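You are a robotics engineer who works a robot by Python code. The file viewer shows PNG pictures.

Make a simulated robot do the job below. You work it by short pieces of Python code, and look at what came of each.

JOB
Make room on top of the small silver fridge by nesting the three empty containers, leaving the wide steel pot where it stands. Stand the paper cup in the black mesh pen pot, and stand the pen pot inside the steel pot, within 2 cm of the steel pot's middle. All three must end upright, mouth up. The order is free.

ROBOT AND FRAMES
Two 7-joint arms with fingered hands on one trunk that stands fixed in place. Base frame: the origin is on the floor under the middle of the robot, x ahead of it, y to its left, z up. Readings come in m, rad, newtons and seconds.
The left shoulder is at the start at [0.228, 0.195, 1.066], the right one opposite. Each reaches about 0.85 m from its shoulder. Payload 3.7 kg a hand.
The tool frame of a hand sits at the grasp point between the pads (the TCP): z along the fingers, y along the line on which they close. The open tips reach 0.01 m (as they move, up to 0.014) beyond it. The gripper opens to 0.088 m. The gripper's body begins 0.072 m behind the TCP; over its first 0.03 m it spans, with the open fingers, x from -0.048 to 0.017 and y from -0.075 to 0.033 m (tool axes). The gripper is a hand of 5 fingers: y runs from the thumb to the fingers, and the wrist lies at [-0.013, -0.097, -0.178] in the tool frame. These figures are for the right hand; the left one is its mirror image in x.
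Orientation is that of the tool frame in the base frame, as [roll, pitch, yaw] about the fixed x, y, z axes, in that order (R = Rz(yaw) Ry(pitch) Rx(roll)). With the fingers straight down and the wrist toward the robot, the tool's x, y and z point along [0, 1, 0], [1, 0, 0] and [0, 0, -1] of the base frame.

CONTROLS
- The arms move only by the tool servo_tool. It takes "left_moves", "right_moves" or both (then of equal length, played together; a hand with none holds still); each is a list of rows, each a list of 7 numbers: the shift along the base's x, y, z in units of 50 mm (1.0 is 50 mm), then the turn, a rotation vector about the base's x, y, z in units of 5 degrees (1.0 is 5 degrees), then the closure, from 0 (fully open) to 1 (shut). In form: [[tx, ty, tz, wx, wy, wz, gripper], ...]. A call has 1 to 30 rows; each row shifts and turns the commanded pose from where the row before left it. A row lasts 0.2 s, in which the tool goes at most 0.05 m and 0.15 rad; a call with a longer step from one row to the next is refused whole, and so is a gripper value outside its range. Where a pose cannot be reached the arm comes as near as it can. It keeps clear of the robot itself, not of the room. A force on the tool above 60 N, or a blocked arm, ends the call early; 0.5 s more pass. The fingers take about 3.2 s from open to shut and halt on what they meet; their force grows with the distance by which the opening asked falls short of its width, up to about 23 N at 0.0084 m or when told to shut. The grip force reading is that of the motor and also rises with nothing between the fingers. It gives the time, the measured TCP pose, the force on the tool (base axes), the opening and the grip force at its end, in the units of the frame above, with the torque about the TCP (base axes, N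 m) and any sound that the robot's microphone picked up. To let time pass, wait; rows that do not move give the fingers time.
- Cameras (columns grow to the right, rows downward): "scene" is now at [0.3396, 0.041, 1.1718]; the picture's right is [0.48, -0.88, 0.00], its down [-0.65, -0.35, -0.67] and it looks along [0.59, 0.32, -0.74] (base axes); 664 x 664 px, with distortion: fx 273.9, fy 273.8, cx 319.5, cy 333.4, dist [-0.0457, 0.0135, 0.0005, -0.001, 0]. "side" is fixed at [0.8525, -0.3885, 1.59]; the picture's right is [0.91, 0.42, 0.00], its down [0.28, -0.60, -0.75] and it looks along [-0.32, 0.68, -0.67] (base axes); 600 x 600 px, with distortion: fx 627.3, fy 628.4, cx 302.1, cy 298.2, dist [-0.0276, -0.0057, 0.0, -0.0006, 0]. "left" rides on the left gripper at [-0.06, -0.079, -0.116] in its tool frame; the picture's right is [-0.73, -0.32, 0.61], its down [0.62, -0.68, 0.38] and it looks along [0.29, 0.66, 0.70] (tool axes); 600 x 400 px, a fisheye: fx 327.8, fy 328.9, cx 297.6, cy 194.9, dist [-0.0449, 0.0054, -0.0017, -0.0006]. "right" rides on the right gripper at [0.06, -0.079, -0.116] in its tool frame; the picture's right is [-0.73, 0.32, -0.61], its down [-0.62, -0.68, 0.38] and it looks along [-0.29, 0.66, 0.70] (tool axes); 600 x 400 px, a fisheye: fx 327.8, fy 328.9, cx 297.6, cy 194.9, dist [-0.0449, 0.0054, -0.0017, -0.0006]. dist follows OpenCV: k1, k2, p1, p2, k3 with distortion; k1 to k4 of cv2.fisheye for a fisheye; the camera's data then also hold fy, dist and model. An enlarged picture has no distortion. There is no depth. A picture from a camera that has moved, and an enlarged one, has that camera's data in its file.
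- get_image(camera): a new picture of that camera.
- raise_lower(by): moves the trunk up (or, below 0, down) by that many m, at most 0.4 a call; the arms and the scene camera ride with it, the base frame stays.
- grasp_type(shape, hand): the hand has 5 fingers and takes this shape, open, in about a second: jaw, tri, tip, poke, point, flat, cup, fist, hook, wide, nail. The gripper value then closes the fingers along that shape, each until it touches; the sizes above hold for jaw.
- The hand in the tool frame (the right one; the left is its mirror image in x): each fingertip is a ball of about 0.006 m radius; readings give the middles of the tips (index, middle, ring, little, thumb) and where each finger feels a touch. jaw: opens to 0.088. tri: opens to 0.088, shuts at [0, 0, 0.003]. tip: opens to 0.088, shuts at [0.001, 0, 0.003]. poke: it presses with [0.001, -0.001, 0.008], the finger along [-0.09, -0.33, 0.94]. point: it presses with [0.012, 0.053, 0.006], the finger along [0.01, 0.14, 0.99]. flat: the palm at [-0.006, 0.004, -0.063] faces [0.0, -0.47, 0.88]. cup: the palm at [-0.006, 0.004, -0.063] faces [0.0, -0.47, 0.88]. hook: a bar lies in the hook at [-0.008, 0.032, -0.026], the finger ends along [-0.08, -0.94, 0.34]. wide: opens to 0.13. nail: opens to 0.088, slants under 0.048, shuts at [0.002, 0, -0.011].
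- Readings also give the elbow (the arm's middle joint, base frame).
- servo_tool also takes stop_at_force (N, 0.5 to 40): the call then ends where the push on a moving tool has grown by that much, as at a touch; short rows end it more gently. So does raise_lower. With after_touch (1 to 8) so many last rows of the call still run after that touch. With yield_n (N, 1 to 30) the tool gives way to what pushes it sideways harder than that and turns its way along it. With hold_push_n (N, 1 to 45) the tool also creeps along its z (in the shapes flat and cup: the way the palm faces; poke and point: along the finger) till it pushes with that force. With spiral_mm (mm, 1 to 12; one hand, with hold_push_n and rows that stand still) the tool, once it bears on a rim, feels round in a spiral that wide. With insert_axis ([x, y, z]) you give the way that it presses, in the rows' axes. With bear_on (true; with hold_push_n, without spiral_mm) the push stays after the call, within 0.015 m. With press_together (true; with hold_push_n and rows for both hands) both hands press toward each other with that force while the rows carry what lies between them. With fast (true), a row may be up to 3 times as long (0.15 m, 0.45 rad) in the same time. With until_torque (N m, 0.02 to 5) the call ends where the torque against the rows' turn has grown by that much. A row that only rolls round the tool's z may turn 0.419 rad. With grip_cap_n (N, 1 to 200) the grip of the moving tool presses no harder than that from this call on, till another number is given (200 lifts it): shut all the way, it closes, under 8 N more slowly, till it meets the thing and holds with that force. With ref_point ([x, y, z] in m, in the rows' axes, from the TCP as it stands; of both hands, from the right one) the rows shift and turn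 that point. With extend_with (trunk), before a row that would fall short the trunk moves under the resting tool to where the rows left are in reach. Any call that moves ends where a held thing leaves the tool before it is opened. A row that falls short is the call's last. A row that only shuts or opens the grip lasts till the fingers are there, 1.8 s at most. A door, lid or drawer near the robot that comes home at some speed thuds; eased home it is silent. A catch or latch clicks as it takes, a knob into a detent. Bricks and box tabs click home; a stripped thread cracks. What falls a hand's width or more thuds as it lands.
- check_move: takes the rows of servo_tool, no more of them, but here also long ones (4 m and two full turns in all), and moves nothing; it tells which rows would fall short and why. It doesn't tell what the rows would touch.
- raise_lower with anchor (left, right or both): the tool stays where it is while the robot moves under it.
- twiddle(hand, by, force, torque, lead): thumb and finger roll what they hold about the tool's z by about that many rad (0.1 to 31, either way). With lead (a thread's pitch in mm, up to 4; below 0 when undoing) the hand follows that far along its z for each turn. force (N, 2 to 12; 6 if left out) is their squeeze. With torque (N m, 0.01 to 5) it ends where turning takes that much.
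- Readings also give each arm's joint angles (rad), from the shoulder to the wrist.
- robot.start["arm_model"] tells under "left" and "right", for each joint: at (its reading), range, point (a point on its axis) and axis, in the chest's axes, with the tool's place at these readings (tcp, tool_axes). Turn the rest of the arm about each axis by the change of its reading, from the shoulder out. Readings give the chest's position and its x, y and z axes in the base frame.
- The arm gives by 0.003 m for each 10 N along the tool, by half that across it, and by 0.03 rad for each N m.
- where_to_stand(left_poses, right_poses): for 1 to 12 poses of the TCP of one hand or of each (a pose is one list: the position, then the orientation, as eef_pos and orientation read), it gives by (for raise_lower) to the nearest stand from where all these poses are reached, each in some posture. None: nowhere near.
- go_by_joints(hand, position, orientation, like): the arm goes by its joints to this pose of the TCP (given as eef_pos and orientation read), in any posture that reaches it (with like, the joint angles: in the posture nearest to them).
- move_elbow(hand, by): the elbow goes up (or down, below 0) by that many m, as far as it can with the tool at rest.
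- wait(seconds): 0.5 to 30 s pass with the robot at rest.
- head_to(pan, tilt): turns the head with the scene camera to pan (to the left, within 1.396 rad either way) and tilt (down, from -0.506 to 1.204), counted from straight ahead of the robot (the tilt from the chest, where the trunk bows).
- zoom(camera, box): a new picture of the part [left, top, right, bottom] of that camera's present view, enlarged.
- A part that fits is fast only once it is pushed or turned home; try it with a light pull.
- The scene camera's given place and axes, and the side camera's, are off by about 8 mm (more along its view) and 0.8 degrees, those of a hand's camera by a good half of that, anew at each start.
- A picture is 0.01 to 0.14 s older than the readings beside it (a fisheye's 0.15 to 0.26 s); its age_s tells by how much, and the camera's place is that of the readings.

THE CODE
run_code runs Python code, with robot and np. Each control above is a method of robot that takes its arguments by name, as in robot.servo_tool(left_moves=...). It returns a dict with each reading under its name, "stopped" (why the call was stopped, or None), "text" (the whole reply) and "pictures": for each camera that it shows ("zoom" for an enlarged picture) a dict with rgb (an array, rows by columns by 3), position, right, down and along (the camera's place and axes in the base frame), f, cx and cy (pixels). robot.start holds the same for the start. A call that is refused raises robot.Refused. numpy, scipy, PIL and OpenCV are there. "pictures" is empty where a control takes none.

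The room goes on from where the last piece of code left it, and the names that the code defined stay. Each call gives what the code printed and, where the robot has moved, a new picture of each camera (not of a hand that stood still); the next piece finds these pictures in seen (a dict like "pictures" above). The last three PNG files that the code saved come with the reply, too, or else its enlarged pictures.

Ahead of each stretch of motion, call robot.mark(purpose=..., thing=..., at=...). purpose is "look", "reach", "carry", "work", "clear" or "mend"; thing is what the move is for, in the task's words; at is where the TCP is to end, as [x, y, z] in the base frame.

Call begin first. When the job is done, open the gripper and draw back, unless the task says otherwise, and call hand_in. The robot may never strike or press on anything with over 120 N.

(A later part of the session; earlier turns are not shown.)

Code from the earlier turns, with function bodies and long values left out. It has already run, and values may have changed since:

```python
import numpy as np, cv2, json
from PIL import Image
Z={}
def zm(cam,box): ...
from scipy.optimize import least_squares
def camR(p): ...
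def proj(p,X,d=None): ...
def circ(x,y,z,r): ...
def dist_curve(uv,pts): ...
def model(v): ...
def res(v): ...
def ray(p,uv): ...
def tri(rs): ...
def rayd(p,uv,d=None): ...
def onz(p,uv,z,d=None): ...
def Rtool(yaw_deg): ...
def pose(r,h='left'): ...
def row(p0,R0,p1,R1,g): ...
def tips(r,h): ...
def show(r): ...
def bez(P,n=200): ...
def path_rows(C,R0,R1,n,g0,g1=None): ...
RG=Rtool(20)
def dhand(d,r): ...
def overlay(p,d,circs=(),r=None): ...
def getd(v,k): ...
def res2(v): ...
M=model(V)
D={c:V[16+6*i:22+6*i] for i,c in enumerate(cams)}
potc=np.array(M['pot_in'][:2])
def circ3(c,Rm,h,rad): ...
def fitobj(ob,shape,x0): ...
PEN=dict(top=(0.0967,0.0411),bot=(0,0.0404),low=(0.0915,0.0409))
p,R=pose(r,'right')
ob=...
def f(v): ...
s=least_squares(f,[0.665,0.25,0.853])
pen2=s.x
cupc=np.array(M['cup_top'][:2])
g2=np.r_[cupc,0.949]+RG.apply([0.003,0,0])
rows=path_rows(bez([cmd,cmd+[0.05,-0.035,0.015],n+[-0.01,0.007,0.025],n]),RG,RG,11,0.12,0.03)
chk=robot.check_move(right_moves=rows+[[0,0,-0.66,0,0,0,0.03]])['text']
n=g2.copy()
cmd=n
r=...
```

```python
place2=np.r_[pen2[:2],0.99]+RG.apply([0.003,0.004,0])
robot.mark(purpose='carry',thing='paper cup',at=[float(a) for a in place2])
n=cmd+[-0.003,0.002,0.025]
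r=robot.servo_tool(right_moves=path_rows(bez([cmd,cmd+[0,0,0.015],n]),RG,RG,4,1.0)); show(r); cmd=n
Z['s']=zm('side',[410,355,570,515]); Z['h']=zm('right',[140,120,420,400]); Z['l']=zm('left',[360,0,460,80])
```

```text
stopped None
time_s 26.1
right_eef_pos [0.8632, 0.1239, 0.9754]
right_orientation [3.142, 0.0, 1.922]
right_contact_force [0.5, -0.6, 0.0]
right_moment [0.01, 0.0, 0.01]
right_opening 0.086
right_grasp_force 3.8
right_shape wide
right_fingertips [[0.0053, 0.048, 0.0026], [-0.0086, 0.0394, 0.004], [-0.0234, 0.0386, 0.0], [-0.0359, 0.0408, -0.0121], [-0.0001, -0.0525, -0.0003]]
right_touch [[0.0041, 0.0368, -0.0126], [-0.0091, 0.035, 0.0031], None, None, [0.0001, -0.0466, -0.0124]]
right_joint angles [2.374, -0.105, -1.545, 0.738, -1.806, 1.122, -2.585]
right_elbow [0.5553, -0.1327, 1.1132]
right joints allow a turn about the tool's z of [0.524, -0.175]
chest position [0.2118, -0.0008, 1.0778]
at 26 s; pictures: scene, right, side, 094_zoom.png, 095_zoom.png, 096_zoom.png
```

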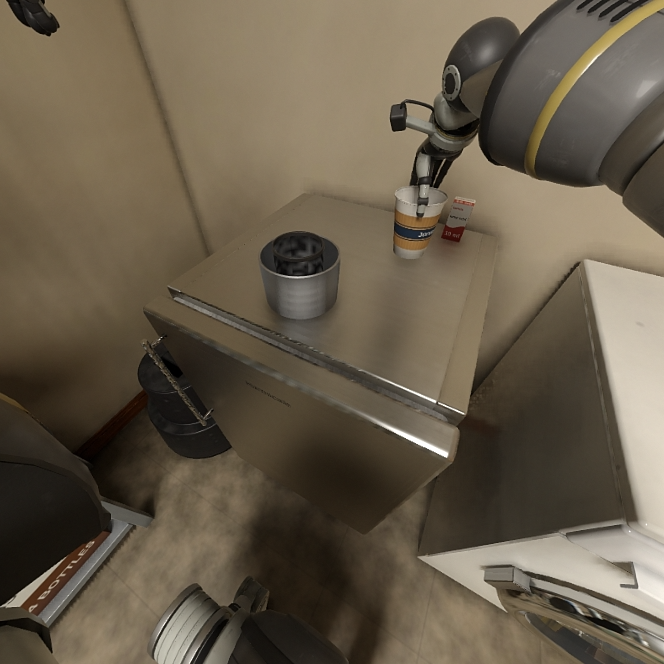

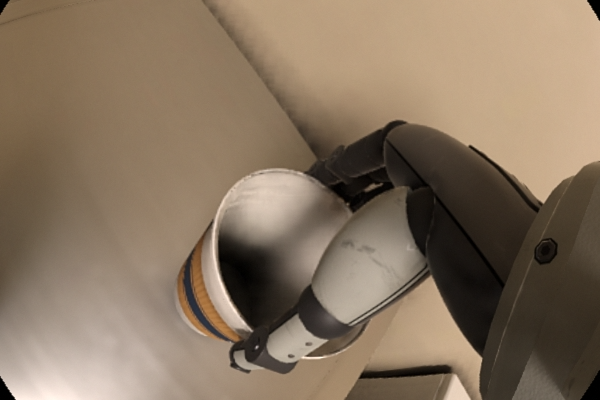

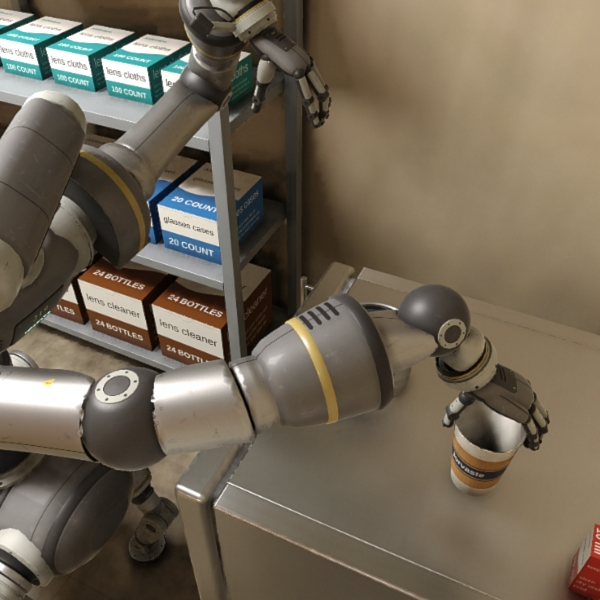

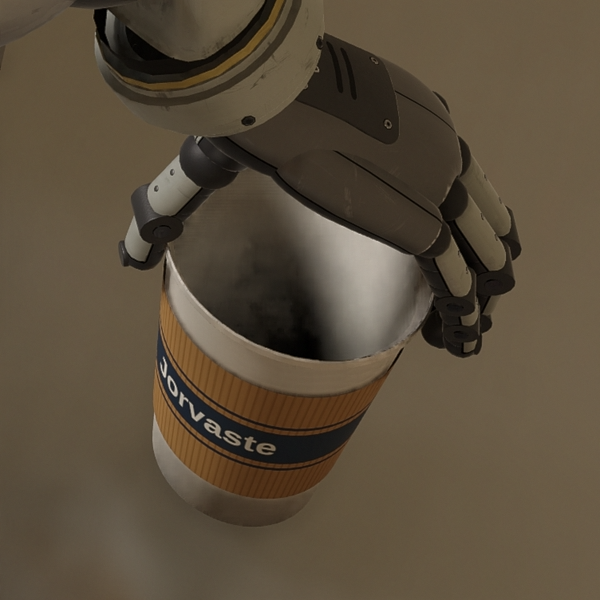

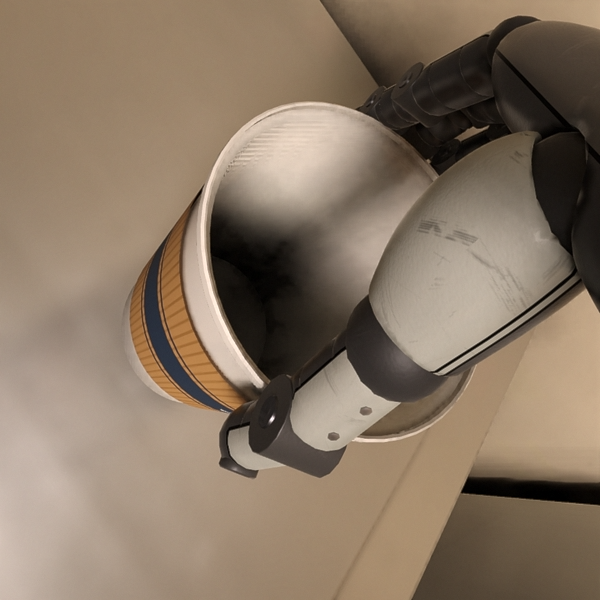

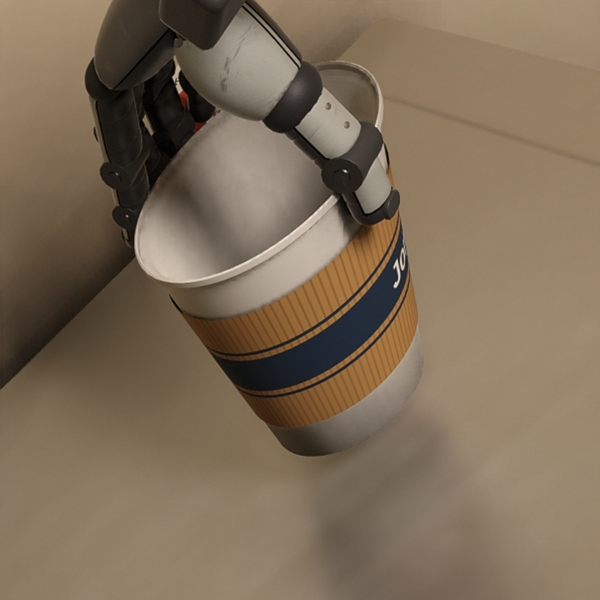

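```python
n=np.r_[pen2[:2],1.068]+RG.apply([0.005,0.004,0])
C=bez([cmd,cmd+[-0.025,0.015,0.06],[0.76,0.19,1.105],n+[0.005,-0.003,0.035],n])
dd=np.linalg.norm(C[:,:2]-pen2[:2],axis=1); print('min clearance',(C[(dd<0.11)&(dd>0.02),2]-0.1015-0.9525).min())
rows=path_rows(C,RG,RG,15,1.0)
chk=robot.check_move(right_moves=rows)['text']; print(chk)
if chk.startswith('every row'):
    r=robot.servo_tool(right_moves=rows); show(r); cmd=n; print(cmd)
    Z['h']=zm('right',[130,120,410,400]); Z['s']=zm('side',[305,225,455,375]); Z['l']=zm('left',[360,30,510,180]); Z['c']=zm('scene',[220,130,370,280])
    Image.fromarray(Z['s']['rgb']).save('a.png');Image.fromarray(Z['c']['rgb']).save('b.png');Image.fromarray(np.hstack([Z['l']['rgb'],Z['h']['rgb']])).save('c.png')
```

```text
min clearance 0.02253986502662375
every row is in reach
right fingertips at the last pose, as now bent (base frame): [[0.71, 0.279, 1.066], [0.706, 0.262, 1.065], [0.711, 0.249, 1.069], [0.717, 0.237, 1.081], [0.618, 0.24, 1.069]]
stopped None
time_s 29.6
right_eef_pos [0.6663, 0.2562, 1.0689]
right_orientation [-3.141, 0.001, 1.919]
right_contact_force [0.4, -0.1, 0.2]
right_moment [-0.02, -0.03, -0.02]
right_opening 0.0797
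right_grasp_force 4.2
right_shape wide
right_fingertips [[0.0049, 0.0421, 0.0032], [-0.0088, 0.0382, 0.0044], [-0.0235, 0.0352, -0.0004], [-0.0364, 0.0347, -0.0114], [0.0012, -0.0511, 0.0016]]
right_touch [[0.0045, 0.0353, -0.0136], [-0.0085, 0.0339, 0.0044], [-0.0213, 0.0312, 0.0], None, [0.0014, -0.0439, -0.0073]]
right_joint angles [2.539, -0.258, -1.365, 1.166, -1.911, 1.503, -2.056]
right_elbow [0.524, -0.0811, 1.1685]
right joints allow a turn about the tool's z of [0.0, -0.698]
chest position [0.2118, 0.0003, 1.0797]
[0.66618342 0.25810928 1.068     ]
at 30 s; pictures: scene, right, side, a.png, b.png, c.png
```

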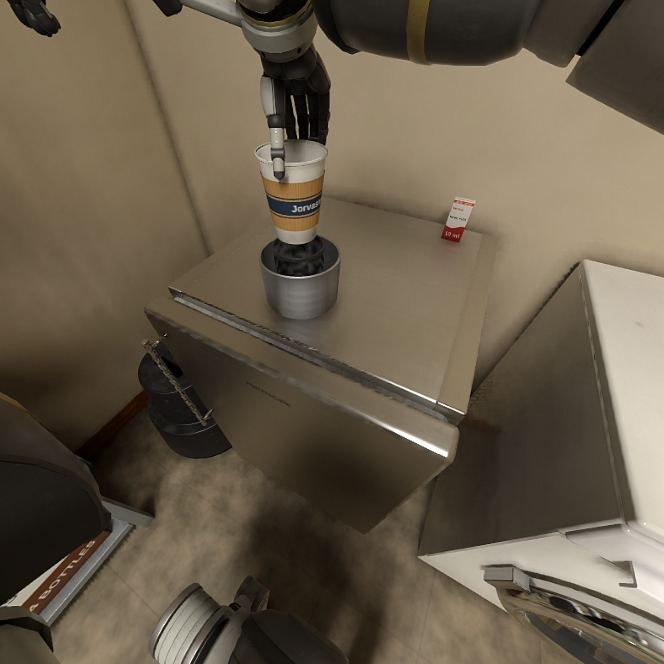

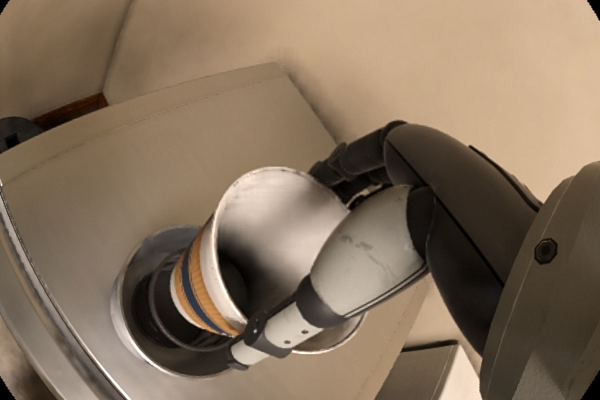

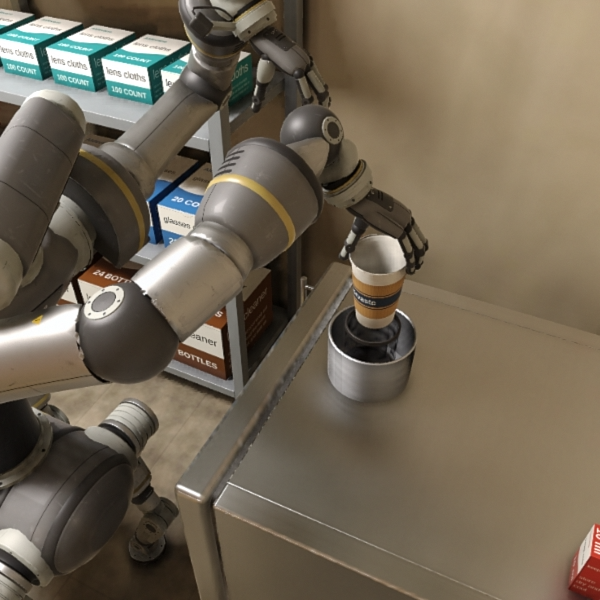

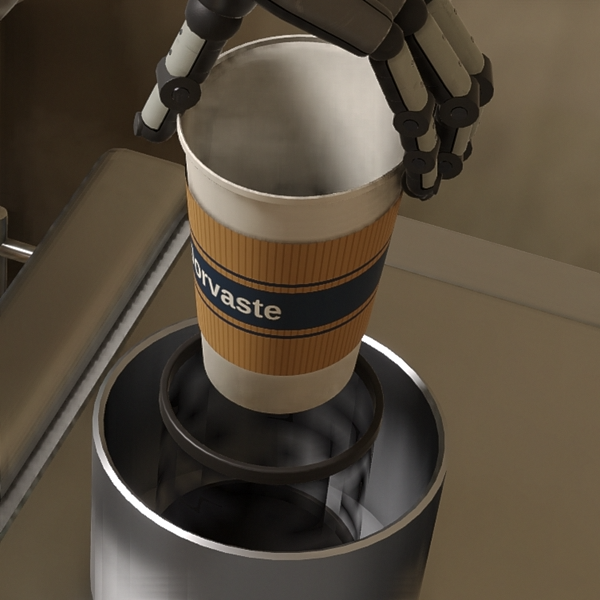

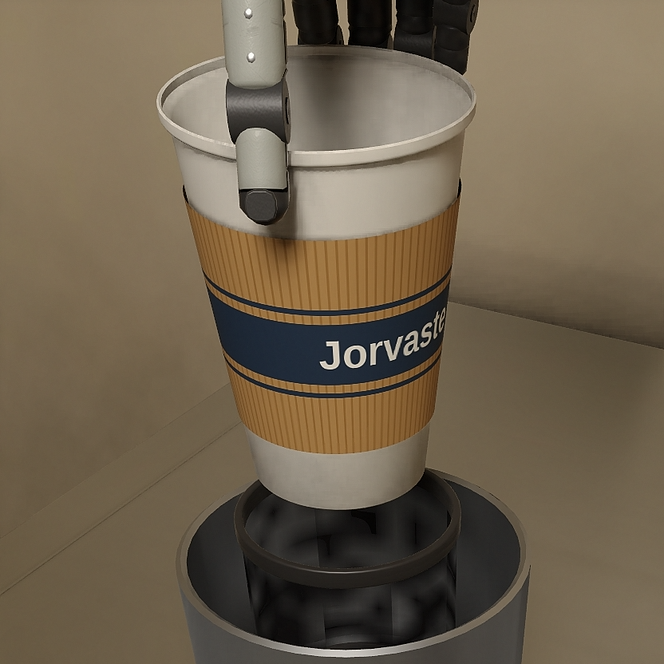

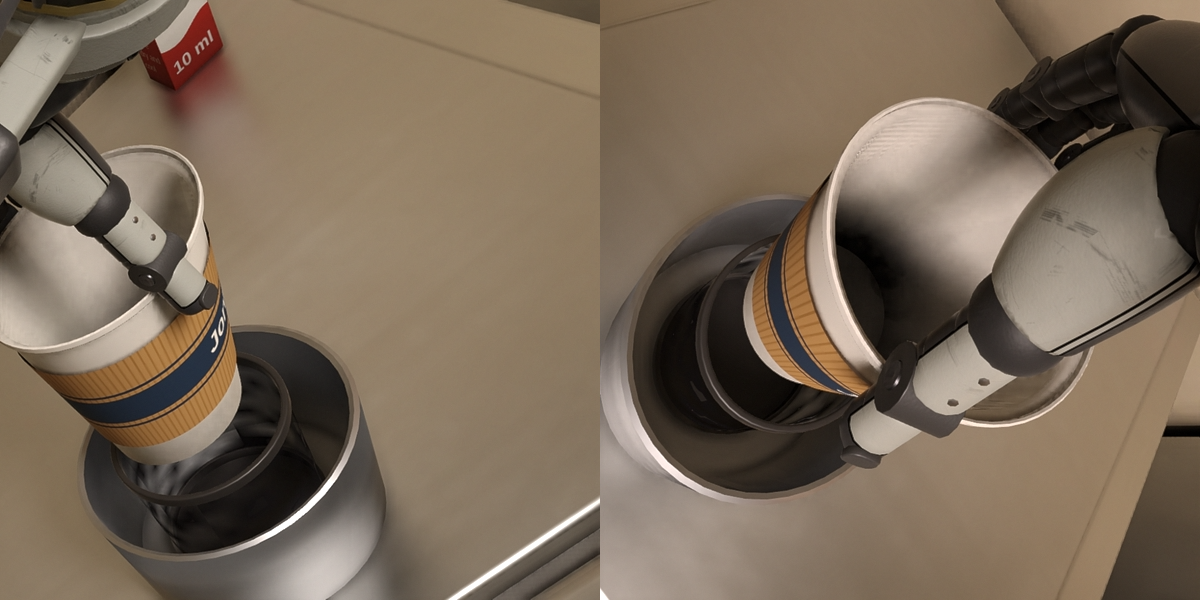

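```python
CUP=dict(top=(0.1108,0.0454),bot=(0,0.0303))
dr=dhand(D['right'],r)
ob=[(Z['s'],D['side'],'bot',[(277,414),(215,389),(335,395)]),(Z['s'],D['side'],'top',[(177,122),(290,35),(300,204)]),
(Z['c'],D['scene'],'bot',[(338,510),(268,490),(412,488)]),(Z['c'],D['scene'],'top',[(157,103),(476,100),(330,45),(330,161)]),
(Z['l'],D['left'],'bot',[(158,464),(241,388),(212,442)]),(Z['l'],D['left'],'top',[(145,145),(204,200),(35,352)]),
(Z['h'],dr,'bot',[(143,310),(165,364)]),(Z['h'],dr,'top',[(330,97),(226,220),(395,427)])]
b,Rm=fitobj(ob,CUP,[0.665,0.25,0.965])
ob=[(Z['s'],D['side'],'top',[(160,400),(384,405)]),(Z['s'],D['side'],'low',[(275,485)]),(Z['c'],D['scene'],'top',[(235,520),(462,512)]),(Z['c'],D['scene'],'low',[(345,587)])]
s=least_squares(f,[0.665,0.25,0.853]); print('pen',s.x,s.fun.round(1))
cs=[circ3(b,Rm,*CUP[k]) for k in ['top','bot']]+[M['pot_in'],(pen2[0],pen2[1],pen2[2]+0.0967,0.0411)]
Image.fromarray(np.hstack([overlay(Z['s'],D['side'],cs,r),overlay(Z['h'],dr,cs,r)])).save('a.png')
Image.fromarray(np.hstack([overlay(Z['l'],D['left'],cs,r),cv2.resize(overlay(Z['c'],D['scene'],cs,r),(600,600))])).save('b.png')
```

```text
base [0.6674 0.2552 0.9674] top [0.6658 0.2538 1.0782] tilt xy [ 0.7 -0.8] res [-0.4  1.2 -5.5 -2.6  0.2  0.7  1.2  1.5 -0.   1.  -2.7  3.   4.8 -1.1
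  0.2 -1.1  0.9  0.   0.7 -0.7  0.2 -5.8 -2.2 -0.8]
pen [0.66437734 0.25215866 0.85359232] [ 0.4  0.   1.   0.5 -0.2 -0.9]
at 30 s; pictures: a.png, b.png
```

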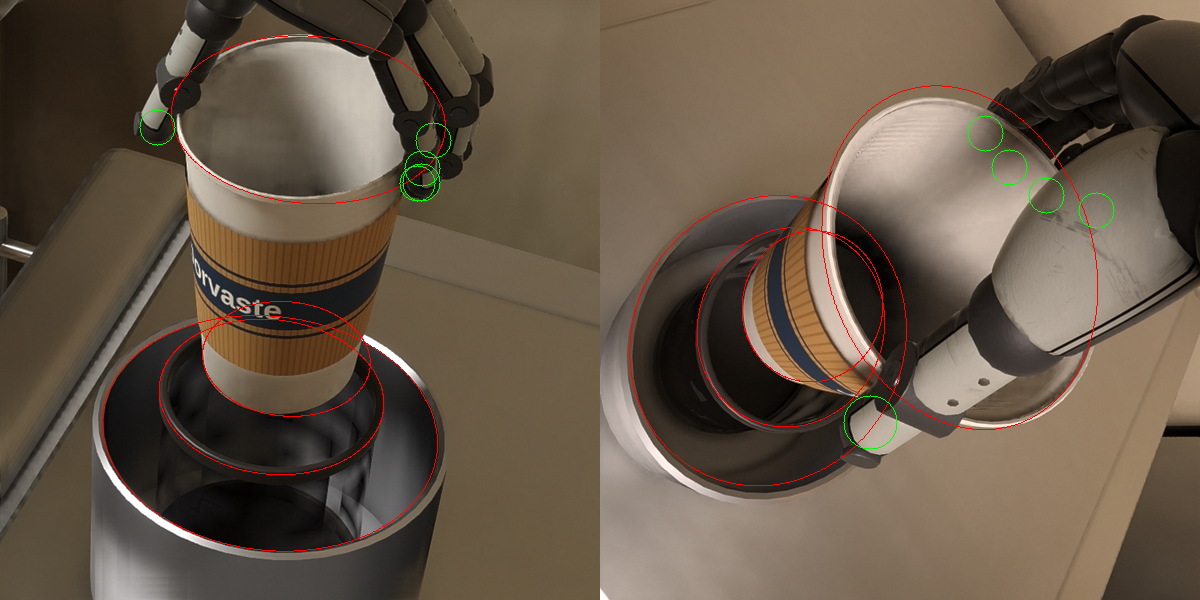

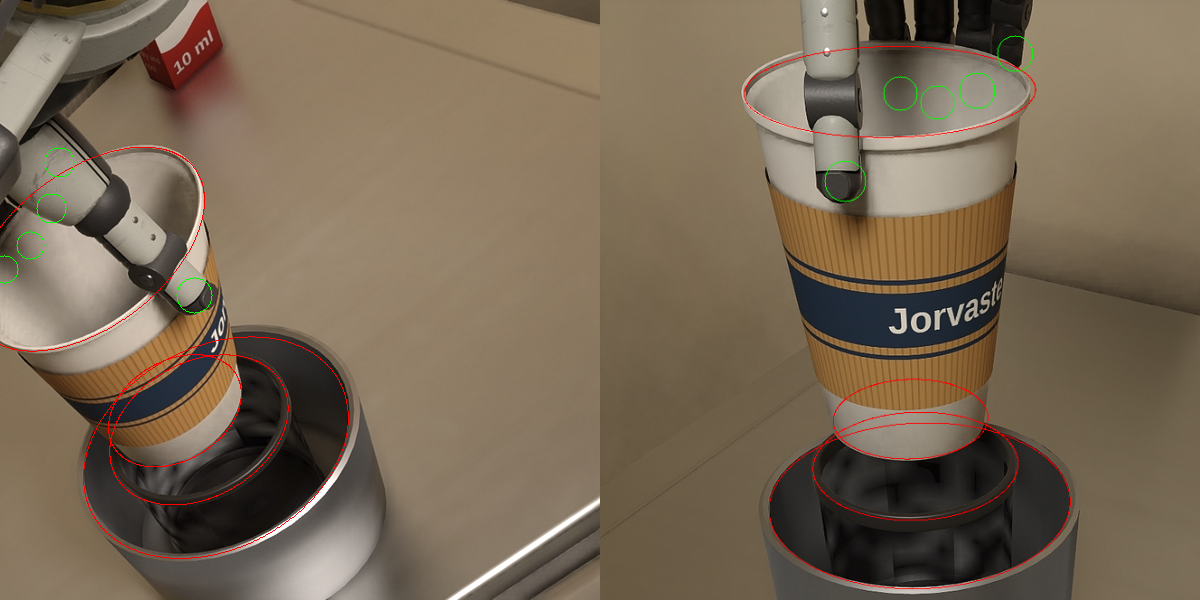

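```python
n=cmd+[-0.0005,-0.002,-0.05]
robot.mark(purpose='carry',thing='paper cup',at=[float(n[0]),float(n[1]),0.995])
r=robot.servo_tool(right_moves=path_rows(bez([cmd,np.r_[n[:2],1.055],n]),RG,RG,7,1.0),grip_cap_n=3); show(r); cmd=n; print(cmd)
Z['h']=zm('right',[130,120,410,400]); Z['s']=zm('side',[305,245,455,395]); Z['l']=zm('left',[360,40,510,190]); Z['c']=zm('scene',[225,160,375,310])
Image.fromarray(Z['s']['rgb']).save('a.png');Image.fromarray(Z['c']['rgb']).save('b.png');Image.fromarray(np.hstack([Z['l']['rgb'],Z['h']['rgb']])).save('c.png')
```

```text
stopped None
time_s 31.4
right_eef_pos [0.6693, 0.2547, 1.0186]
right_orientation [-3.139, 0.001, 1.919]
right_contact_force [-0.1, -0.1, -0.5]
right_moment [0.04, 0.01, -0.01]
right_opening 0.0799
right_grasp_force 3.2
right_shape wide
right_fingertips [[0.0049, 0.0421, 0.0032], [-0.0095, 0.0373, 0.0042], [-0.0235, 0.0352, -0.0004], [-0.0364, 0.0347, -0.0114], [0.0005, -0.0512, 0.0007]]
right_touch [[0.0044, 0.0351, -0.0131], [-0.0091, 0.0332, 0.0029], [-0.0213, 0.0313, 0.0002], None, [0.0006, -0.0436, -0.0079]]
right_joint angles [2.559, -0.22, -1.538, 1.26, -1.845, 1.368, -1.953]
right_elbow [0.5322, -0.0929, 1.1697]
right joints allow a turn about the tool's z of [0.0, -0.873]
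chest position [0.2136, 0.0002, 1.077]
[0.66568342 0.25610928 1.018     ]
at 31 s; pictures: scene, right, side, a.png, b.png, c.png
```

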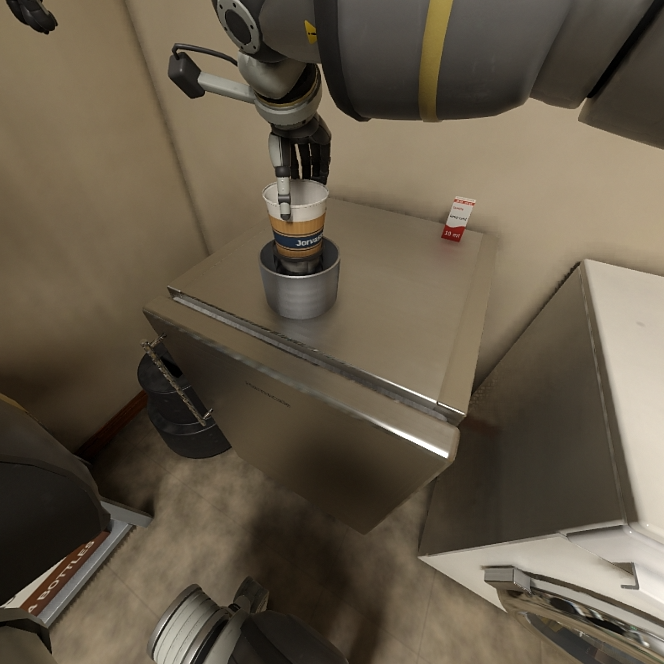

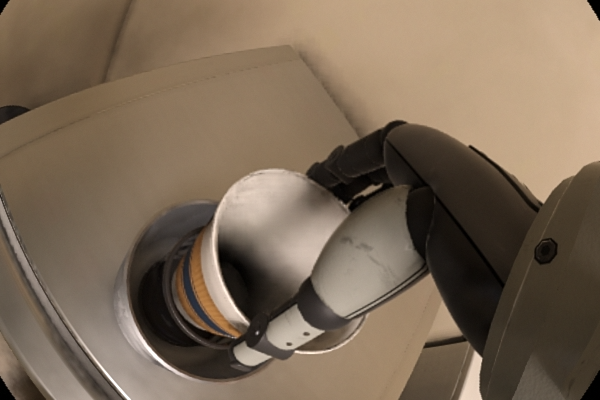

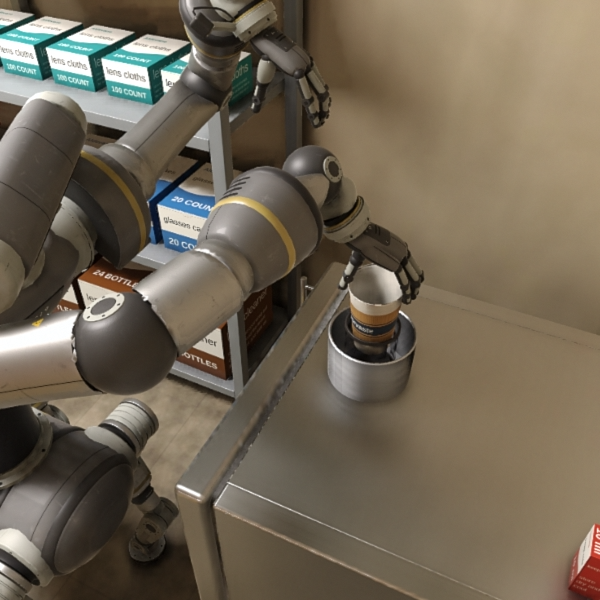

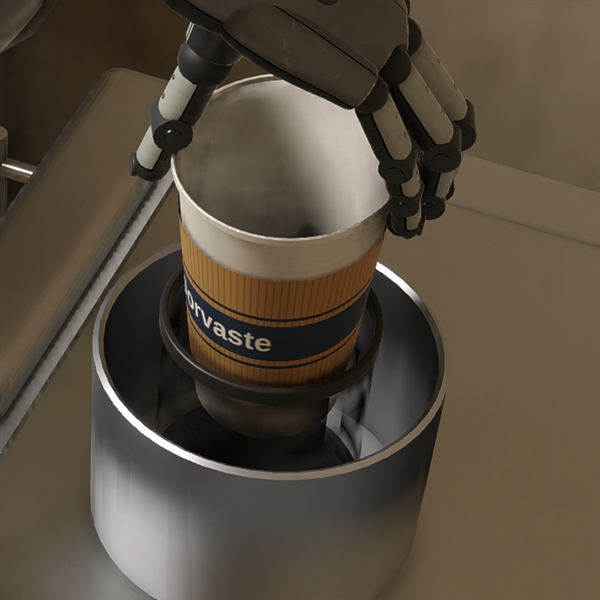

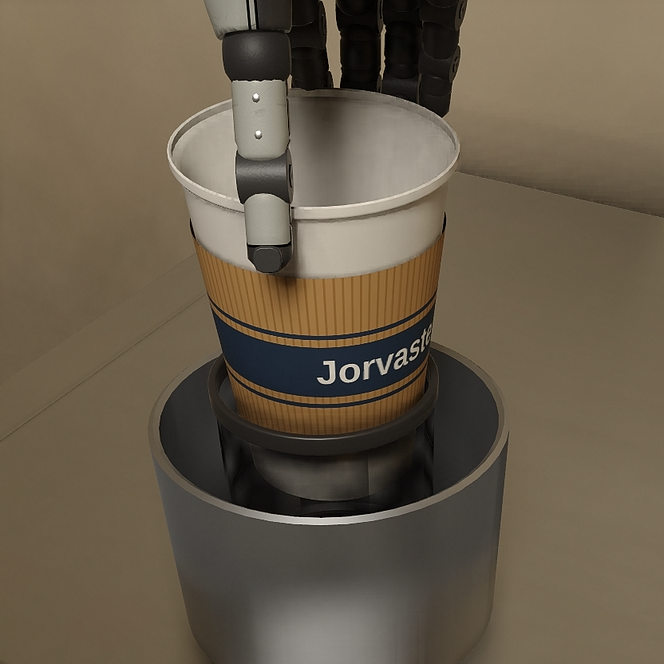

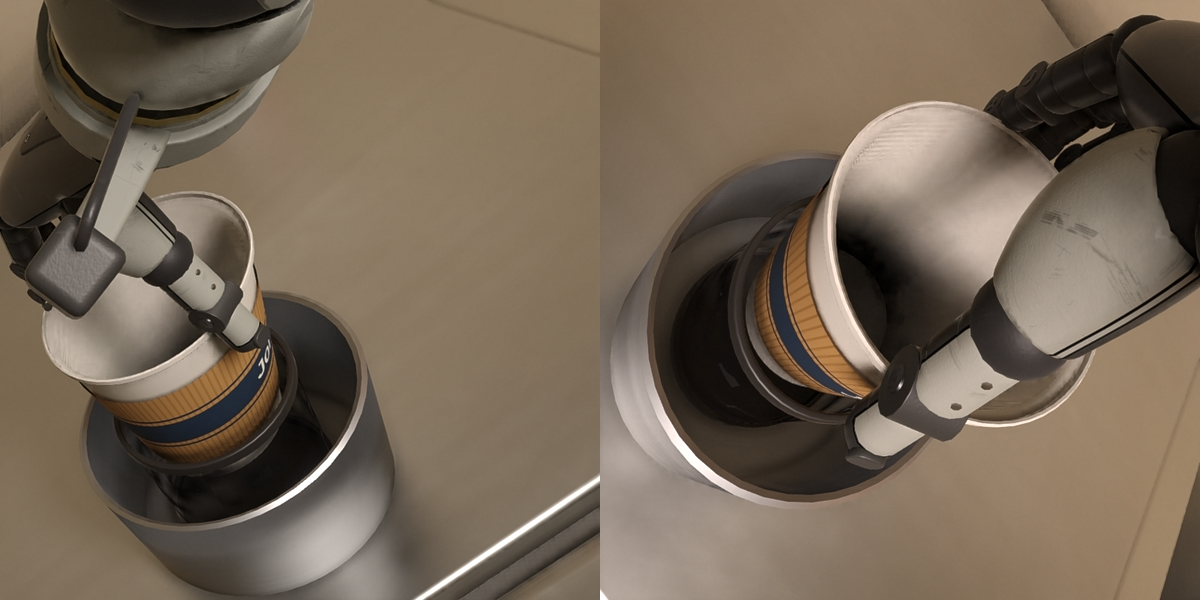

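```python
rows=[[-0.0005/0.05,0,-0.004/0.05,0,0,0,1.0]]*3+[[0,0,-0.002/0.05,0,0,0,1.0]]*12
r=robot.servo_tool(right_moves=rows,stop_at_force=1.5); show(r)
Z['h']=zm('right',[130,120,410,400]); Z['s']=zm('side',[305,255,455,405]); Z['l']=zm('left',[360,50,510,200]); Z['c']=zm('scene',[225,170,375,320])
Image.fromarray(Z['s']['rgb']).save('a.png');Image.fromarray(Z['c']['rgb']).save('b.png');Image.fromarray(np.hstack([Z['l']['rgb'],Z['h']['rgb']])).save('c.png')
```

```text
stopped stopped in row 5 (right hand): the force on the tool changed by as much as was asked; the commanded pose now lies on the row's line, as far along as the tool got
time_s 32.9
right_eef_pos [0.6672, 0.2558, 1.0087]
right_orientation [-3.139, 0.001, 1.919]
right_contact_force [-0.3, 0.0, -0.3]
right_moment [-0.01, -0.03, 0.0]
right_opening 0.0799
right_grasp_force 3.0
right_shape wide
right_fingertips [[0.0049, 0.0421, 0.0032], [-0.0095, 0.0372, 0.0033], [-0.0235, 0.0352, -0.0004], [-0.0364, 0.0347, -0.0114], [0.0005, -0.0512, 0.0007]]
right_touch [[0.0049, 0.0348, -0.0128], [-0.0093, 0.0327, 0.0023], [-0.0204, 0.0299, 0.0001], None, [-0.0002, -0.0445, -0.0084]]
right_joint angles [2.543, -0.218, -1.552, 1.283, -1.861, 1.36, -1.929]
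right_elbow [0.53, -0.0928, 1.1645]
right joints allow a turn about the tool's z of [0.175, -0.873]
chest position [0.2134, 0.0001, 1.077]
stopped in row 5 (right hand) the force on the tool changed by as much as was asked; the commanded pose now lies on the row's line, as far along as the tool got
at 33 s; pictures: scene, right, side, a.png, b.png, c.png
```

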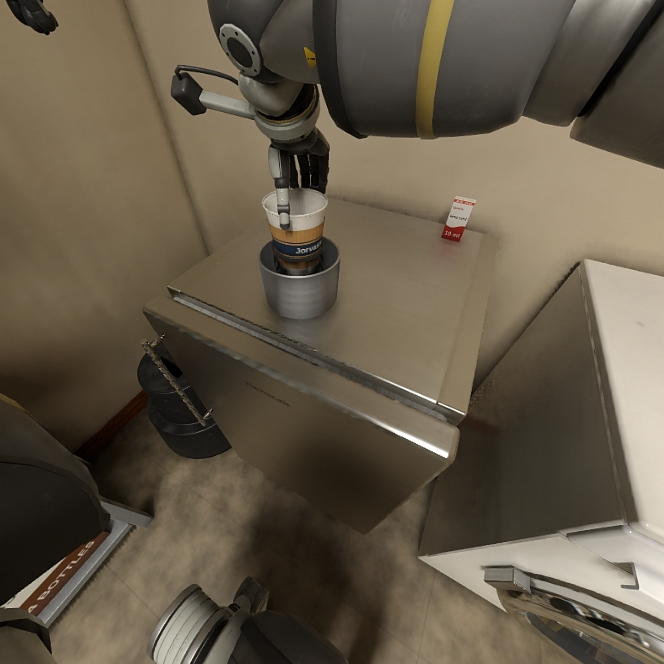

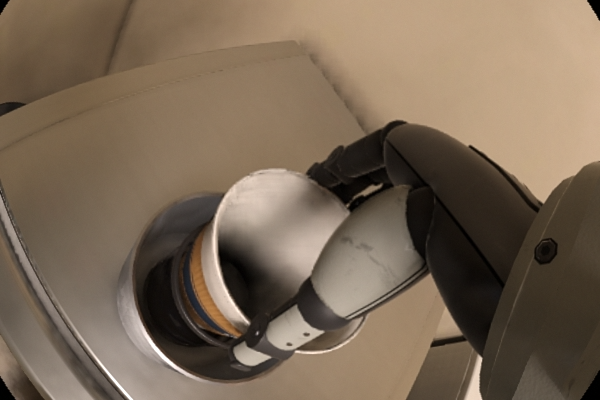

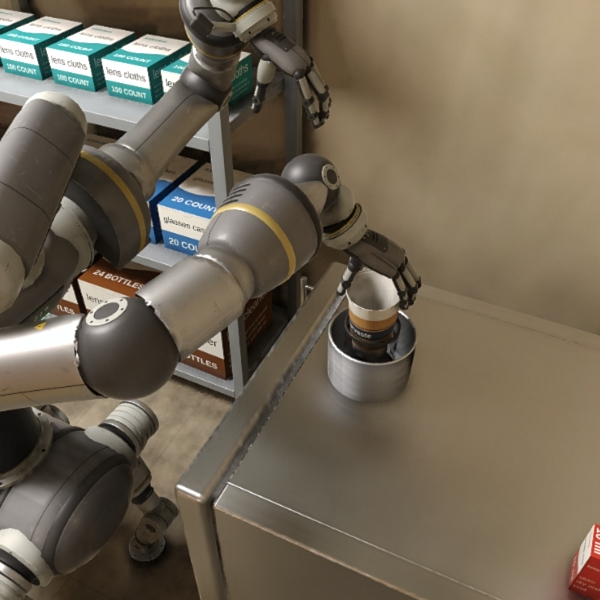

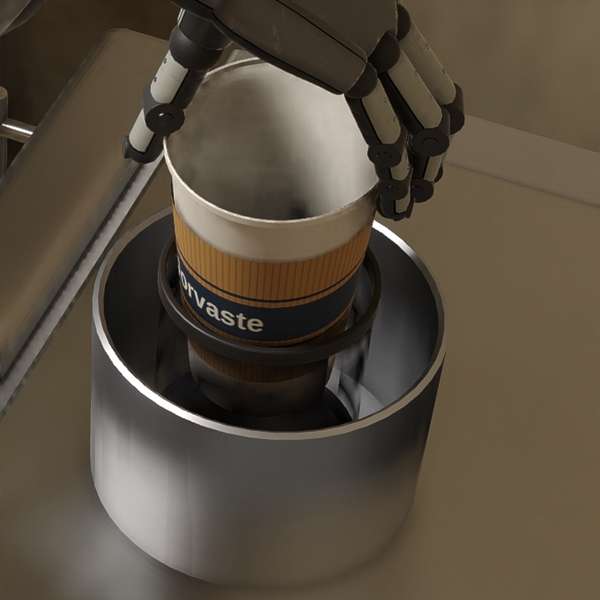

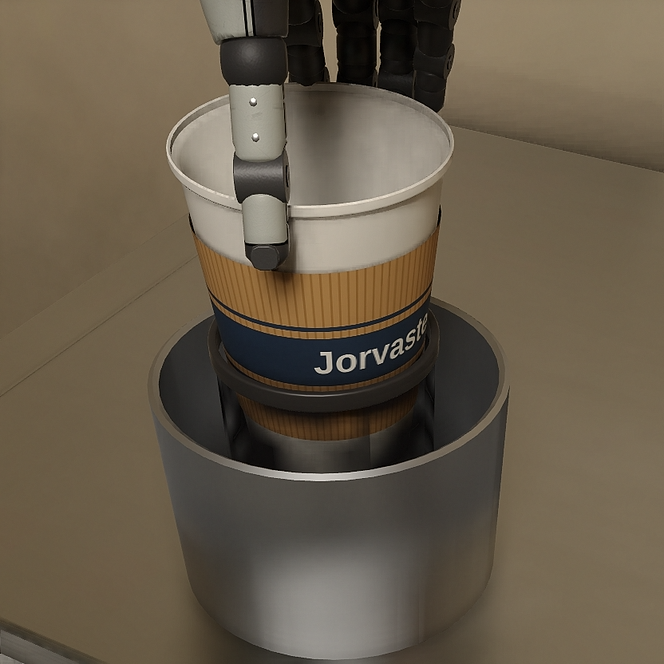

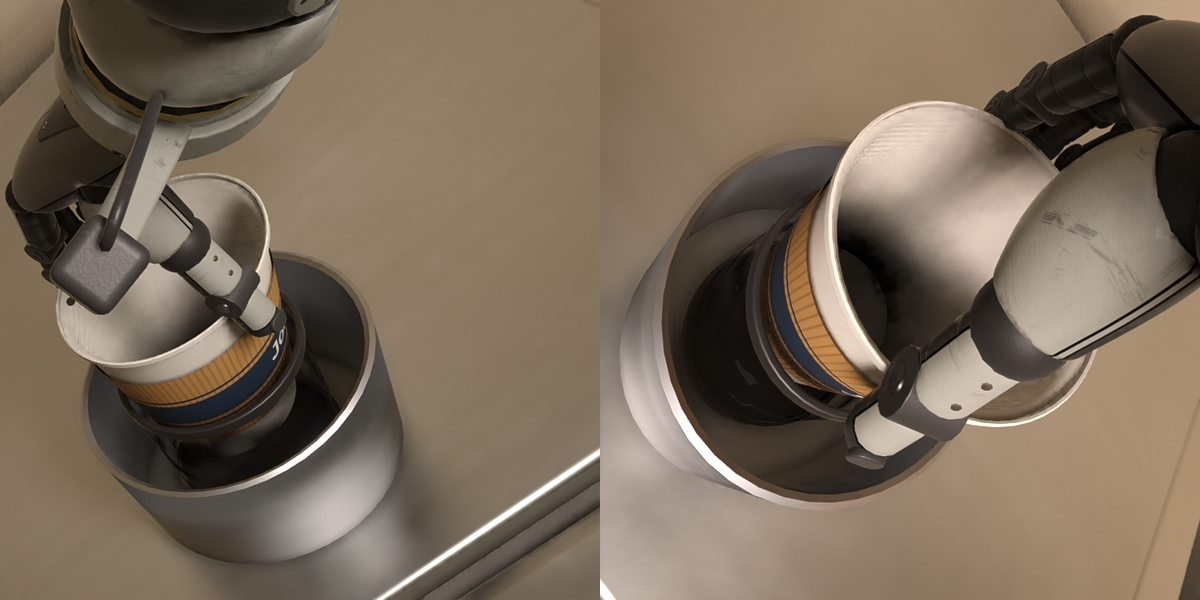

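```python
rows=[[0,0,-0.002/0.05,0,0,0,1.0]]*11
r=robot.servo_tool(right_moves=rows,stop_at_force=2.5); show(r)
Z['h']=zm('right',[130,120,410,400]); Z['s']=zm('side',[305,255,455,405]); Z['l']=zm('left',[360,50,510,200]); Z['c']=zm('scene',[225,170,375,320])
Image.fromarray(Z['s']['rgb']).save('a.png');Image.fromarray(Z['c']['rgb']).save('b.png');Image.fromarray(np.hstack([Z['l']['rgb'],Z['h']['rgb']])).save('c.png')
```

```text
stopped stopped in row 3 (right hand): the force on the tool changed by as much as was asked; the commanded pose now lies on the row's line, as far along as the tool got
time_s 33.9
right_eef_pos [0.6652, 0.2556, 1.0067]
right_orientation [-3.139, 0.001, 1.919]
right_contact_force [0.7, -0.3, -0.5]
right_moment [0.01, 0.0, -0.03]
right_opening 0.0799
right_grasp_force 2.8
right_shape wide
right_fingertips [[0.0049, 0.0421, 0.0032], [-0.0095, 0.0372, 0.0033], [-0.0235, 0.0352, -0.0004], [-0.0364, 0.0347, -0.0114], [0.0008, -0.0529, 0.0007]]
right_touch [[0.0048, 0.0341, -0.0132], [-0.0087, 0.033, 0.0034], [-0.0206, 0.0307, 0.0009], None, [0.0002, -0.0446, -0.0074]]
right_joint angles [2.543, -0.218, -1.553, 1.285, -1.862, 1.36, -1.927]
right_elbow [0.53, -0.0928, 1.1645]
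right joints allow a turn about the tool's z of [0.175, -0.873]
chest position [0.2134, 0.0001, 1.077]
stopped in row 3 (right hand) the force on the tool changed by as much as was asked; the commanded pose now lies on the row's line, as far along as the tool got
at 34 s; pictures: scene, side, a.png, b.png, c.png
```

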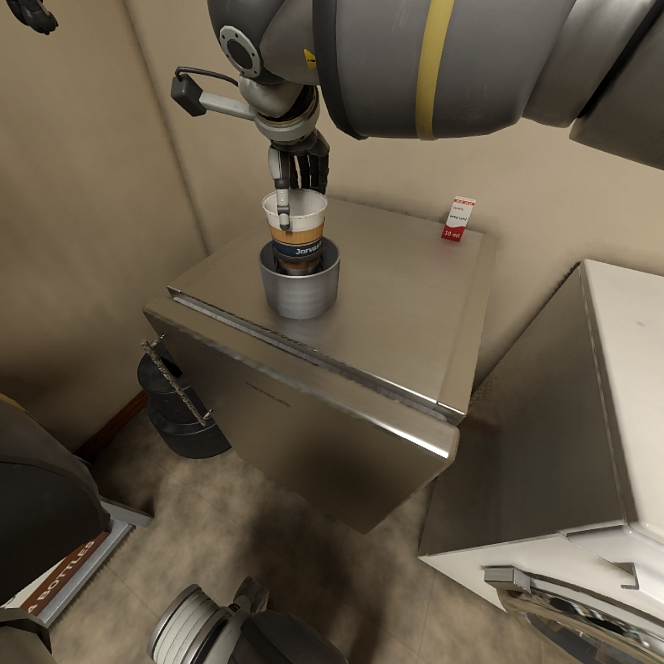

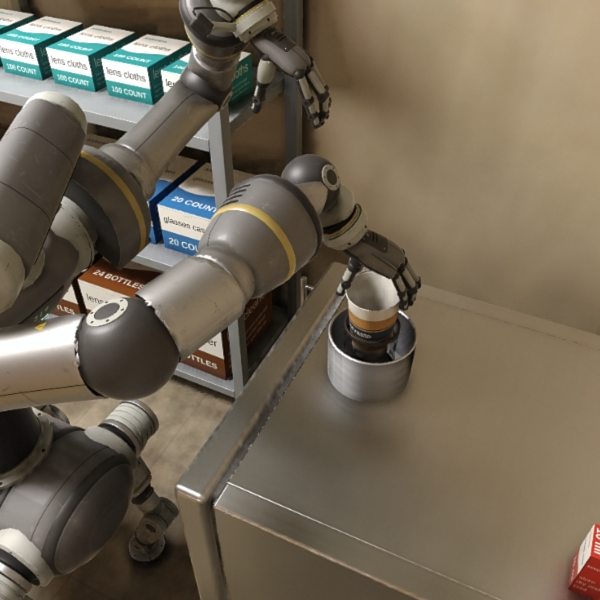

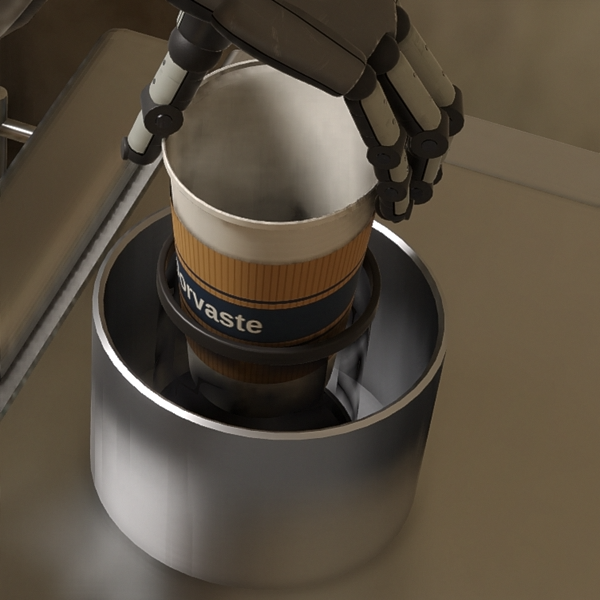

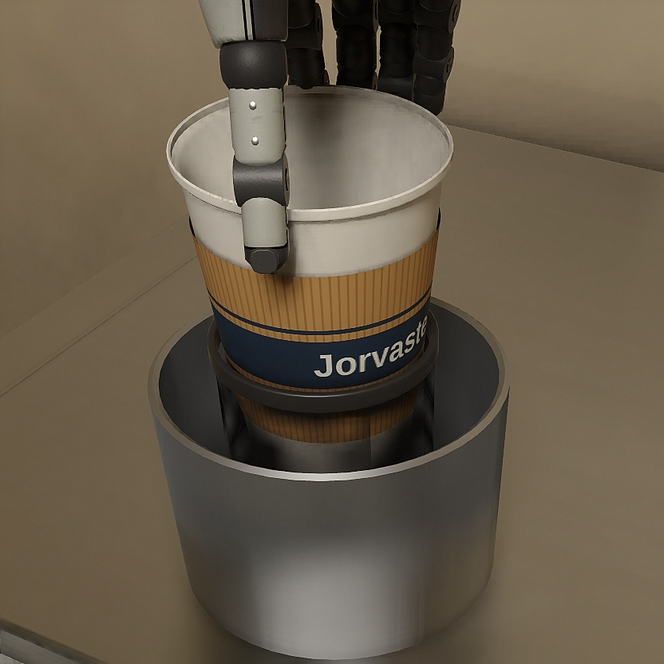

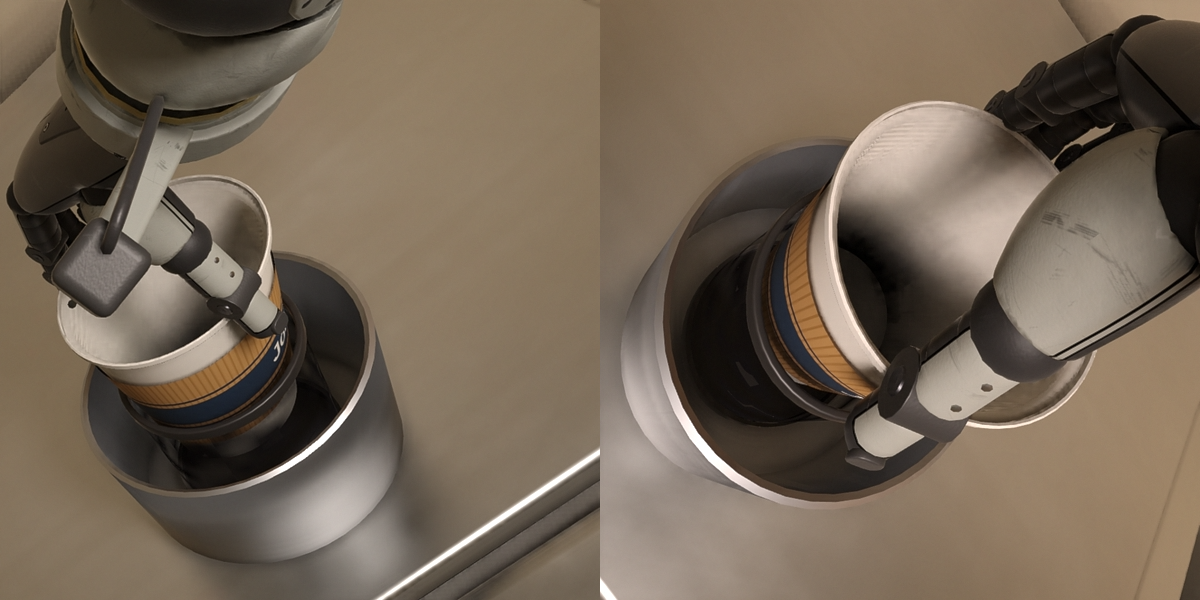

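```python
cmd=pose(r,'right')[0]
robot.mark(purpose='clear',thing='paper cup',at=[float(a) for a in cmd])
r=robot.servo_tool(right_moves=[[0,0,0,0,0,0,0.1]]); show(r)
Z['h']=zm('right',[130,120,410,400]); Z['s']=zm('side',[305,255,455,405]); Z['l']=zm('left',[360,50,510,200]); Z['c']=zm('scene',[225,170,375,320])
Image.fromarray(Z['s']['rgb']).save('a.png');Image.fromarray(Z['c']['rgb']).save('b.png');Image.fromarray(np.hstack([Z['l']['rgb'],Z['h']['rgb']])).save('c.png')
```

```text
stopped None
time_s 35.8
right_eef_pos [0.665, 0.2549, 1.0056]
right_orientation [-3.139, 0.001, 1.919]
right_contact_force [0.3, -0.3, -0.4]
right_mean force [0.03, 0.11, -0.11]
right_moment [0.0, 0.01, 0.02]
right_opening 0.1164
right_grasp_force 0.1
right_shape wide
right_fingertips [[0.0062, 0.0636, -0.007], [-0.0094, 0.0637, -0.0061], [-0.0229, 0.0654, -0.0088], [-0.0358, 0.0599, -0.0252], [0.0003, -0.0647, -0.007]]
right_joint angles [2.543, -0.218, -1.553, 1.286, -1.862, 1.36, -1.923]
right_elbow [0.53, -0.0928, 1.1645]
right joints allow a turn about the tool's z of [0.175, -0.873]
chest position [0.2134, 0.0001, 1.0771]
at 36 s; pictures: scene, right, side, a.png, b.png, c.png
```

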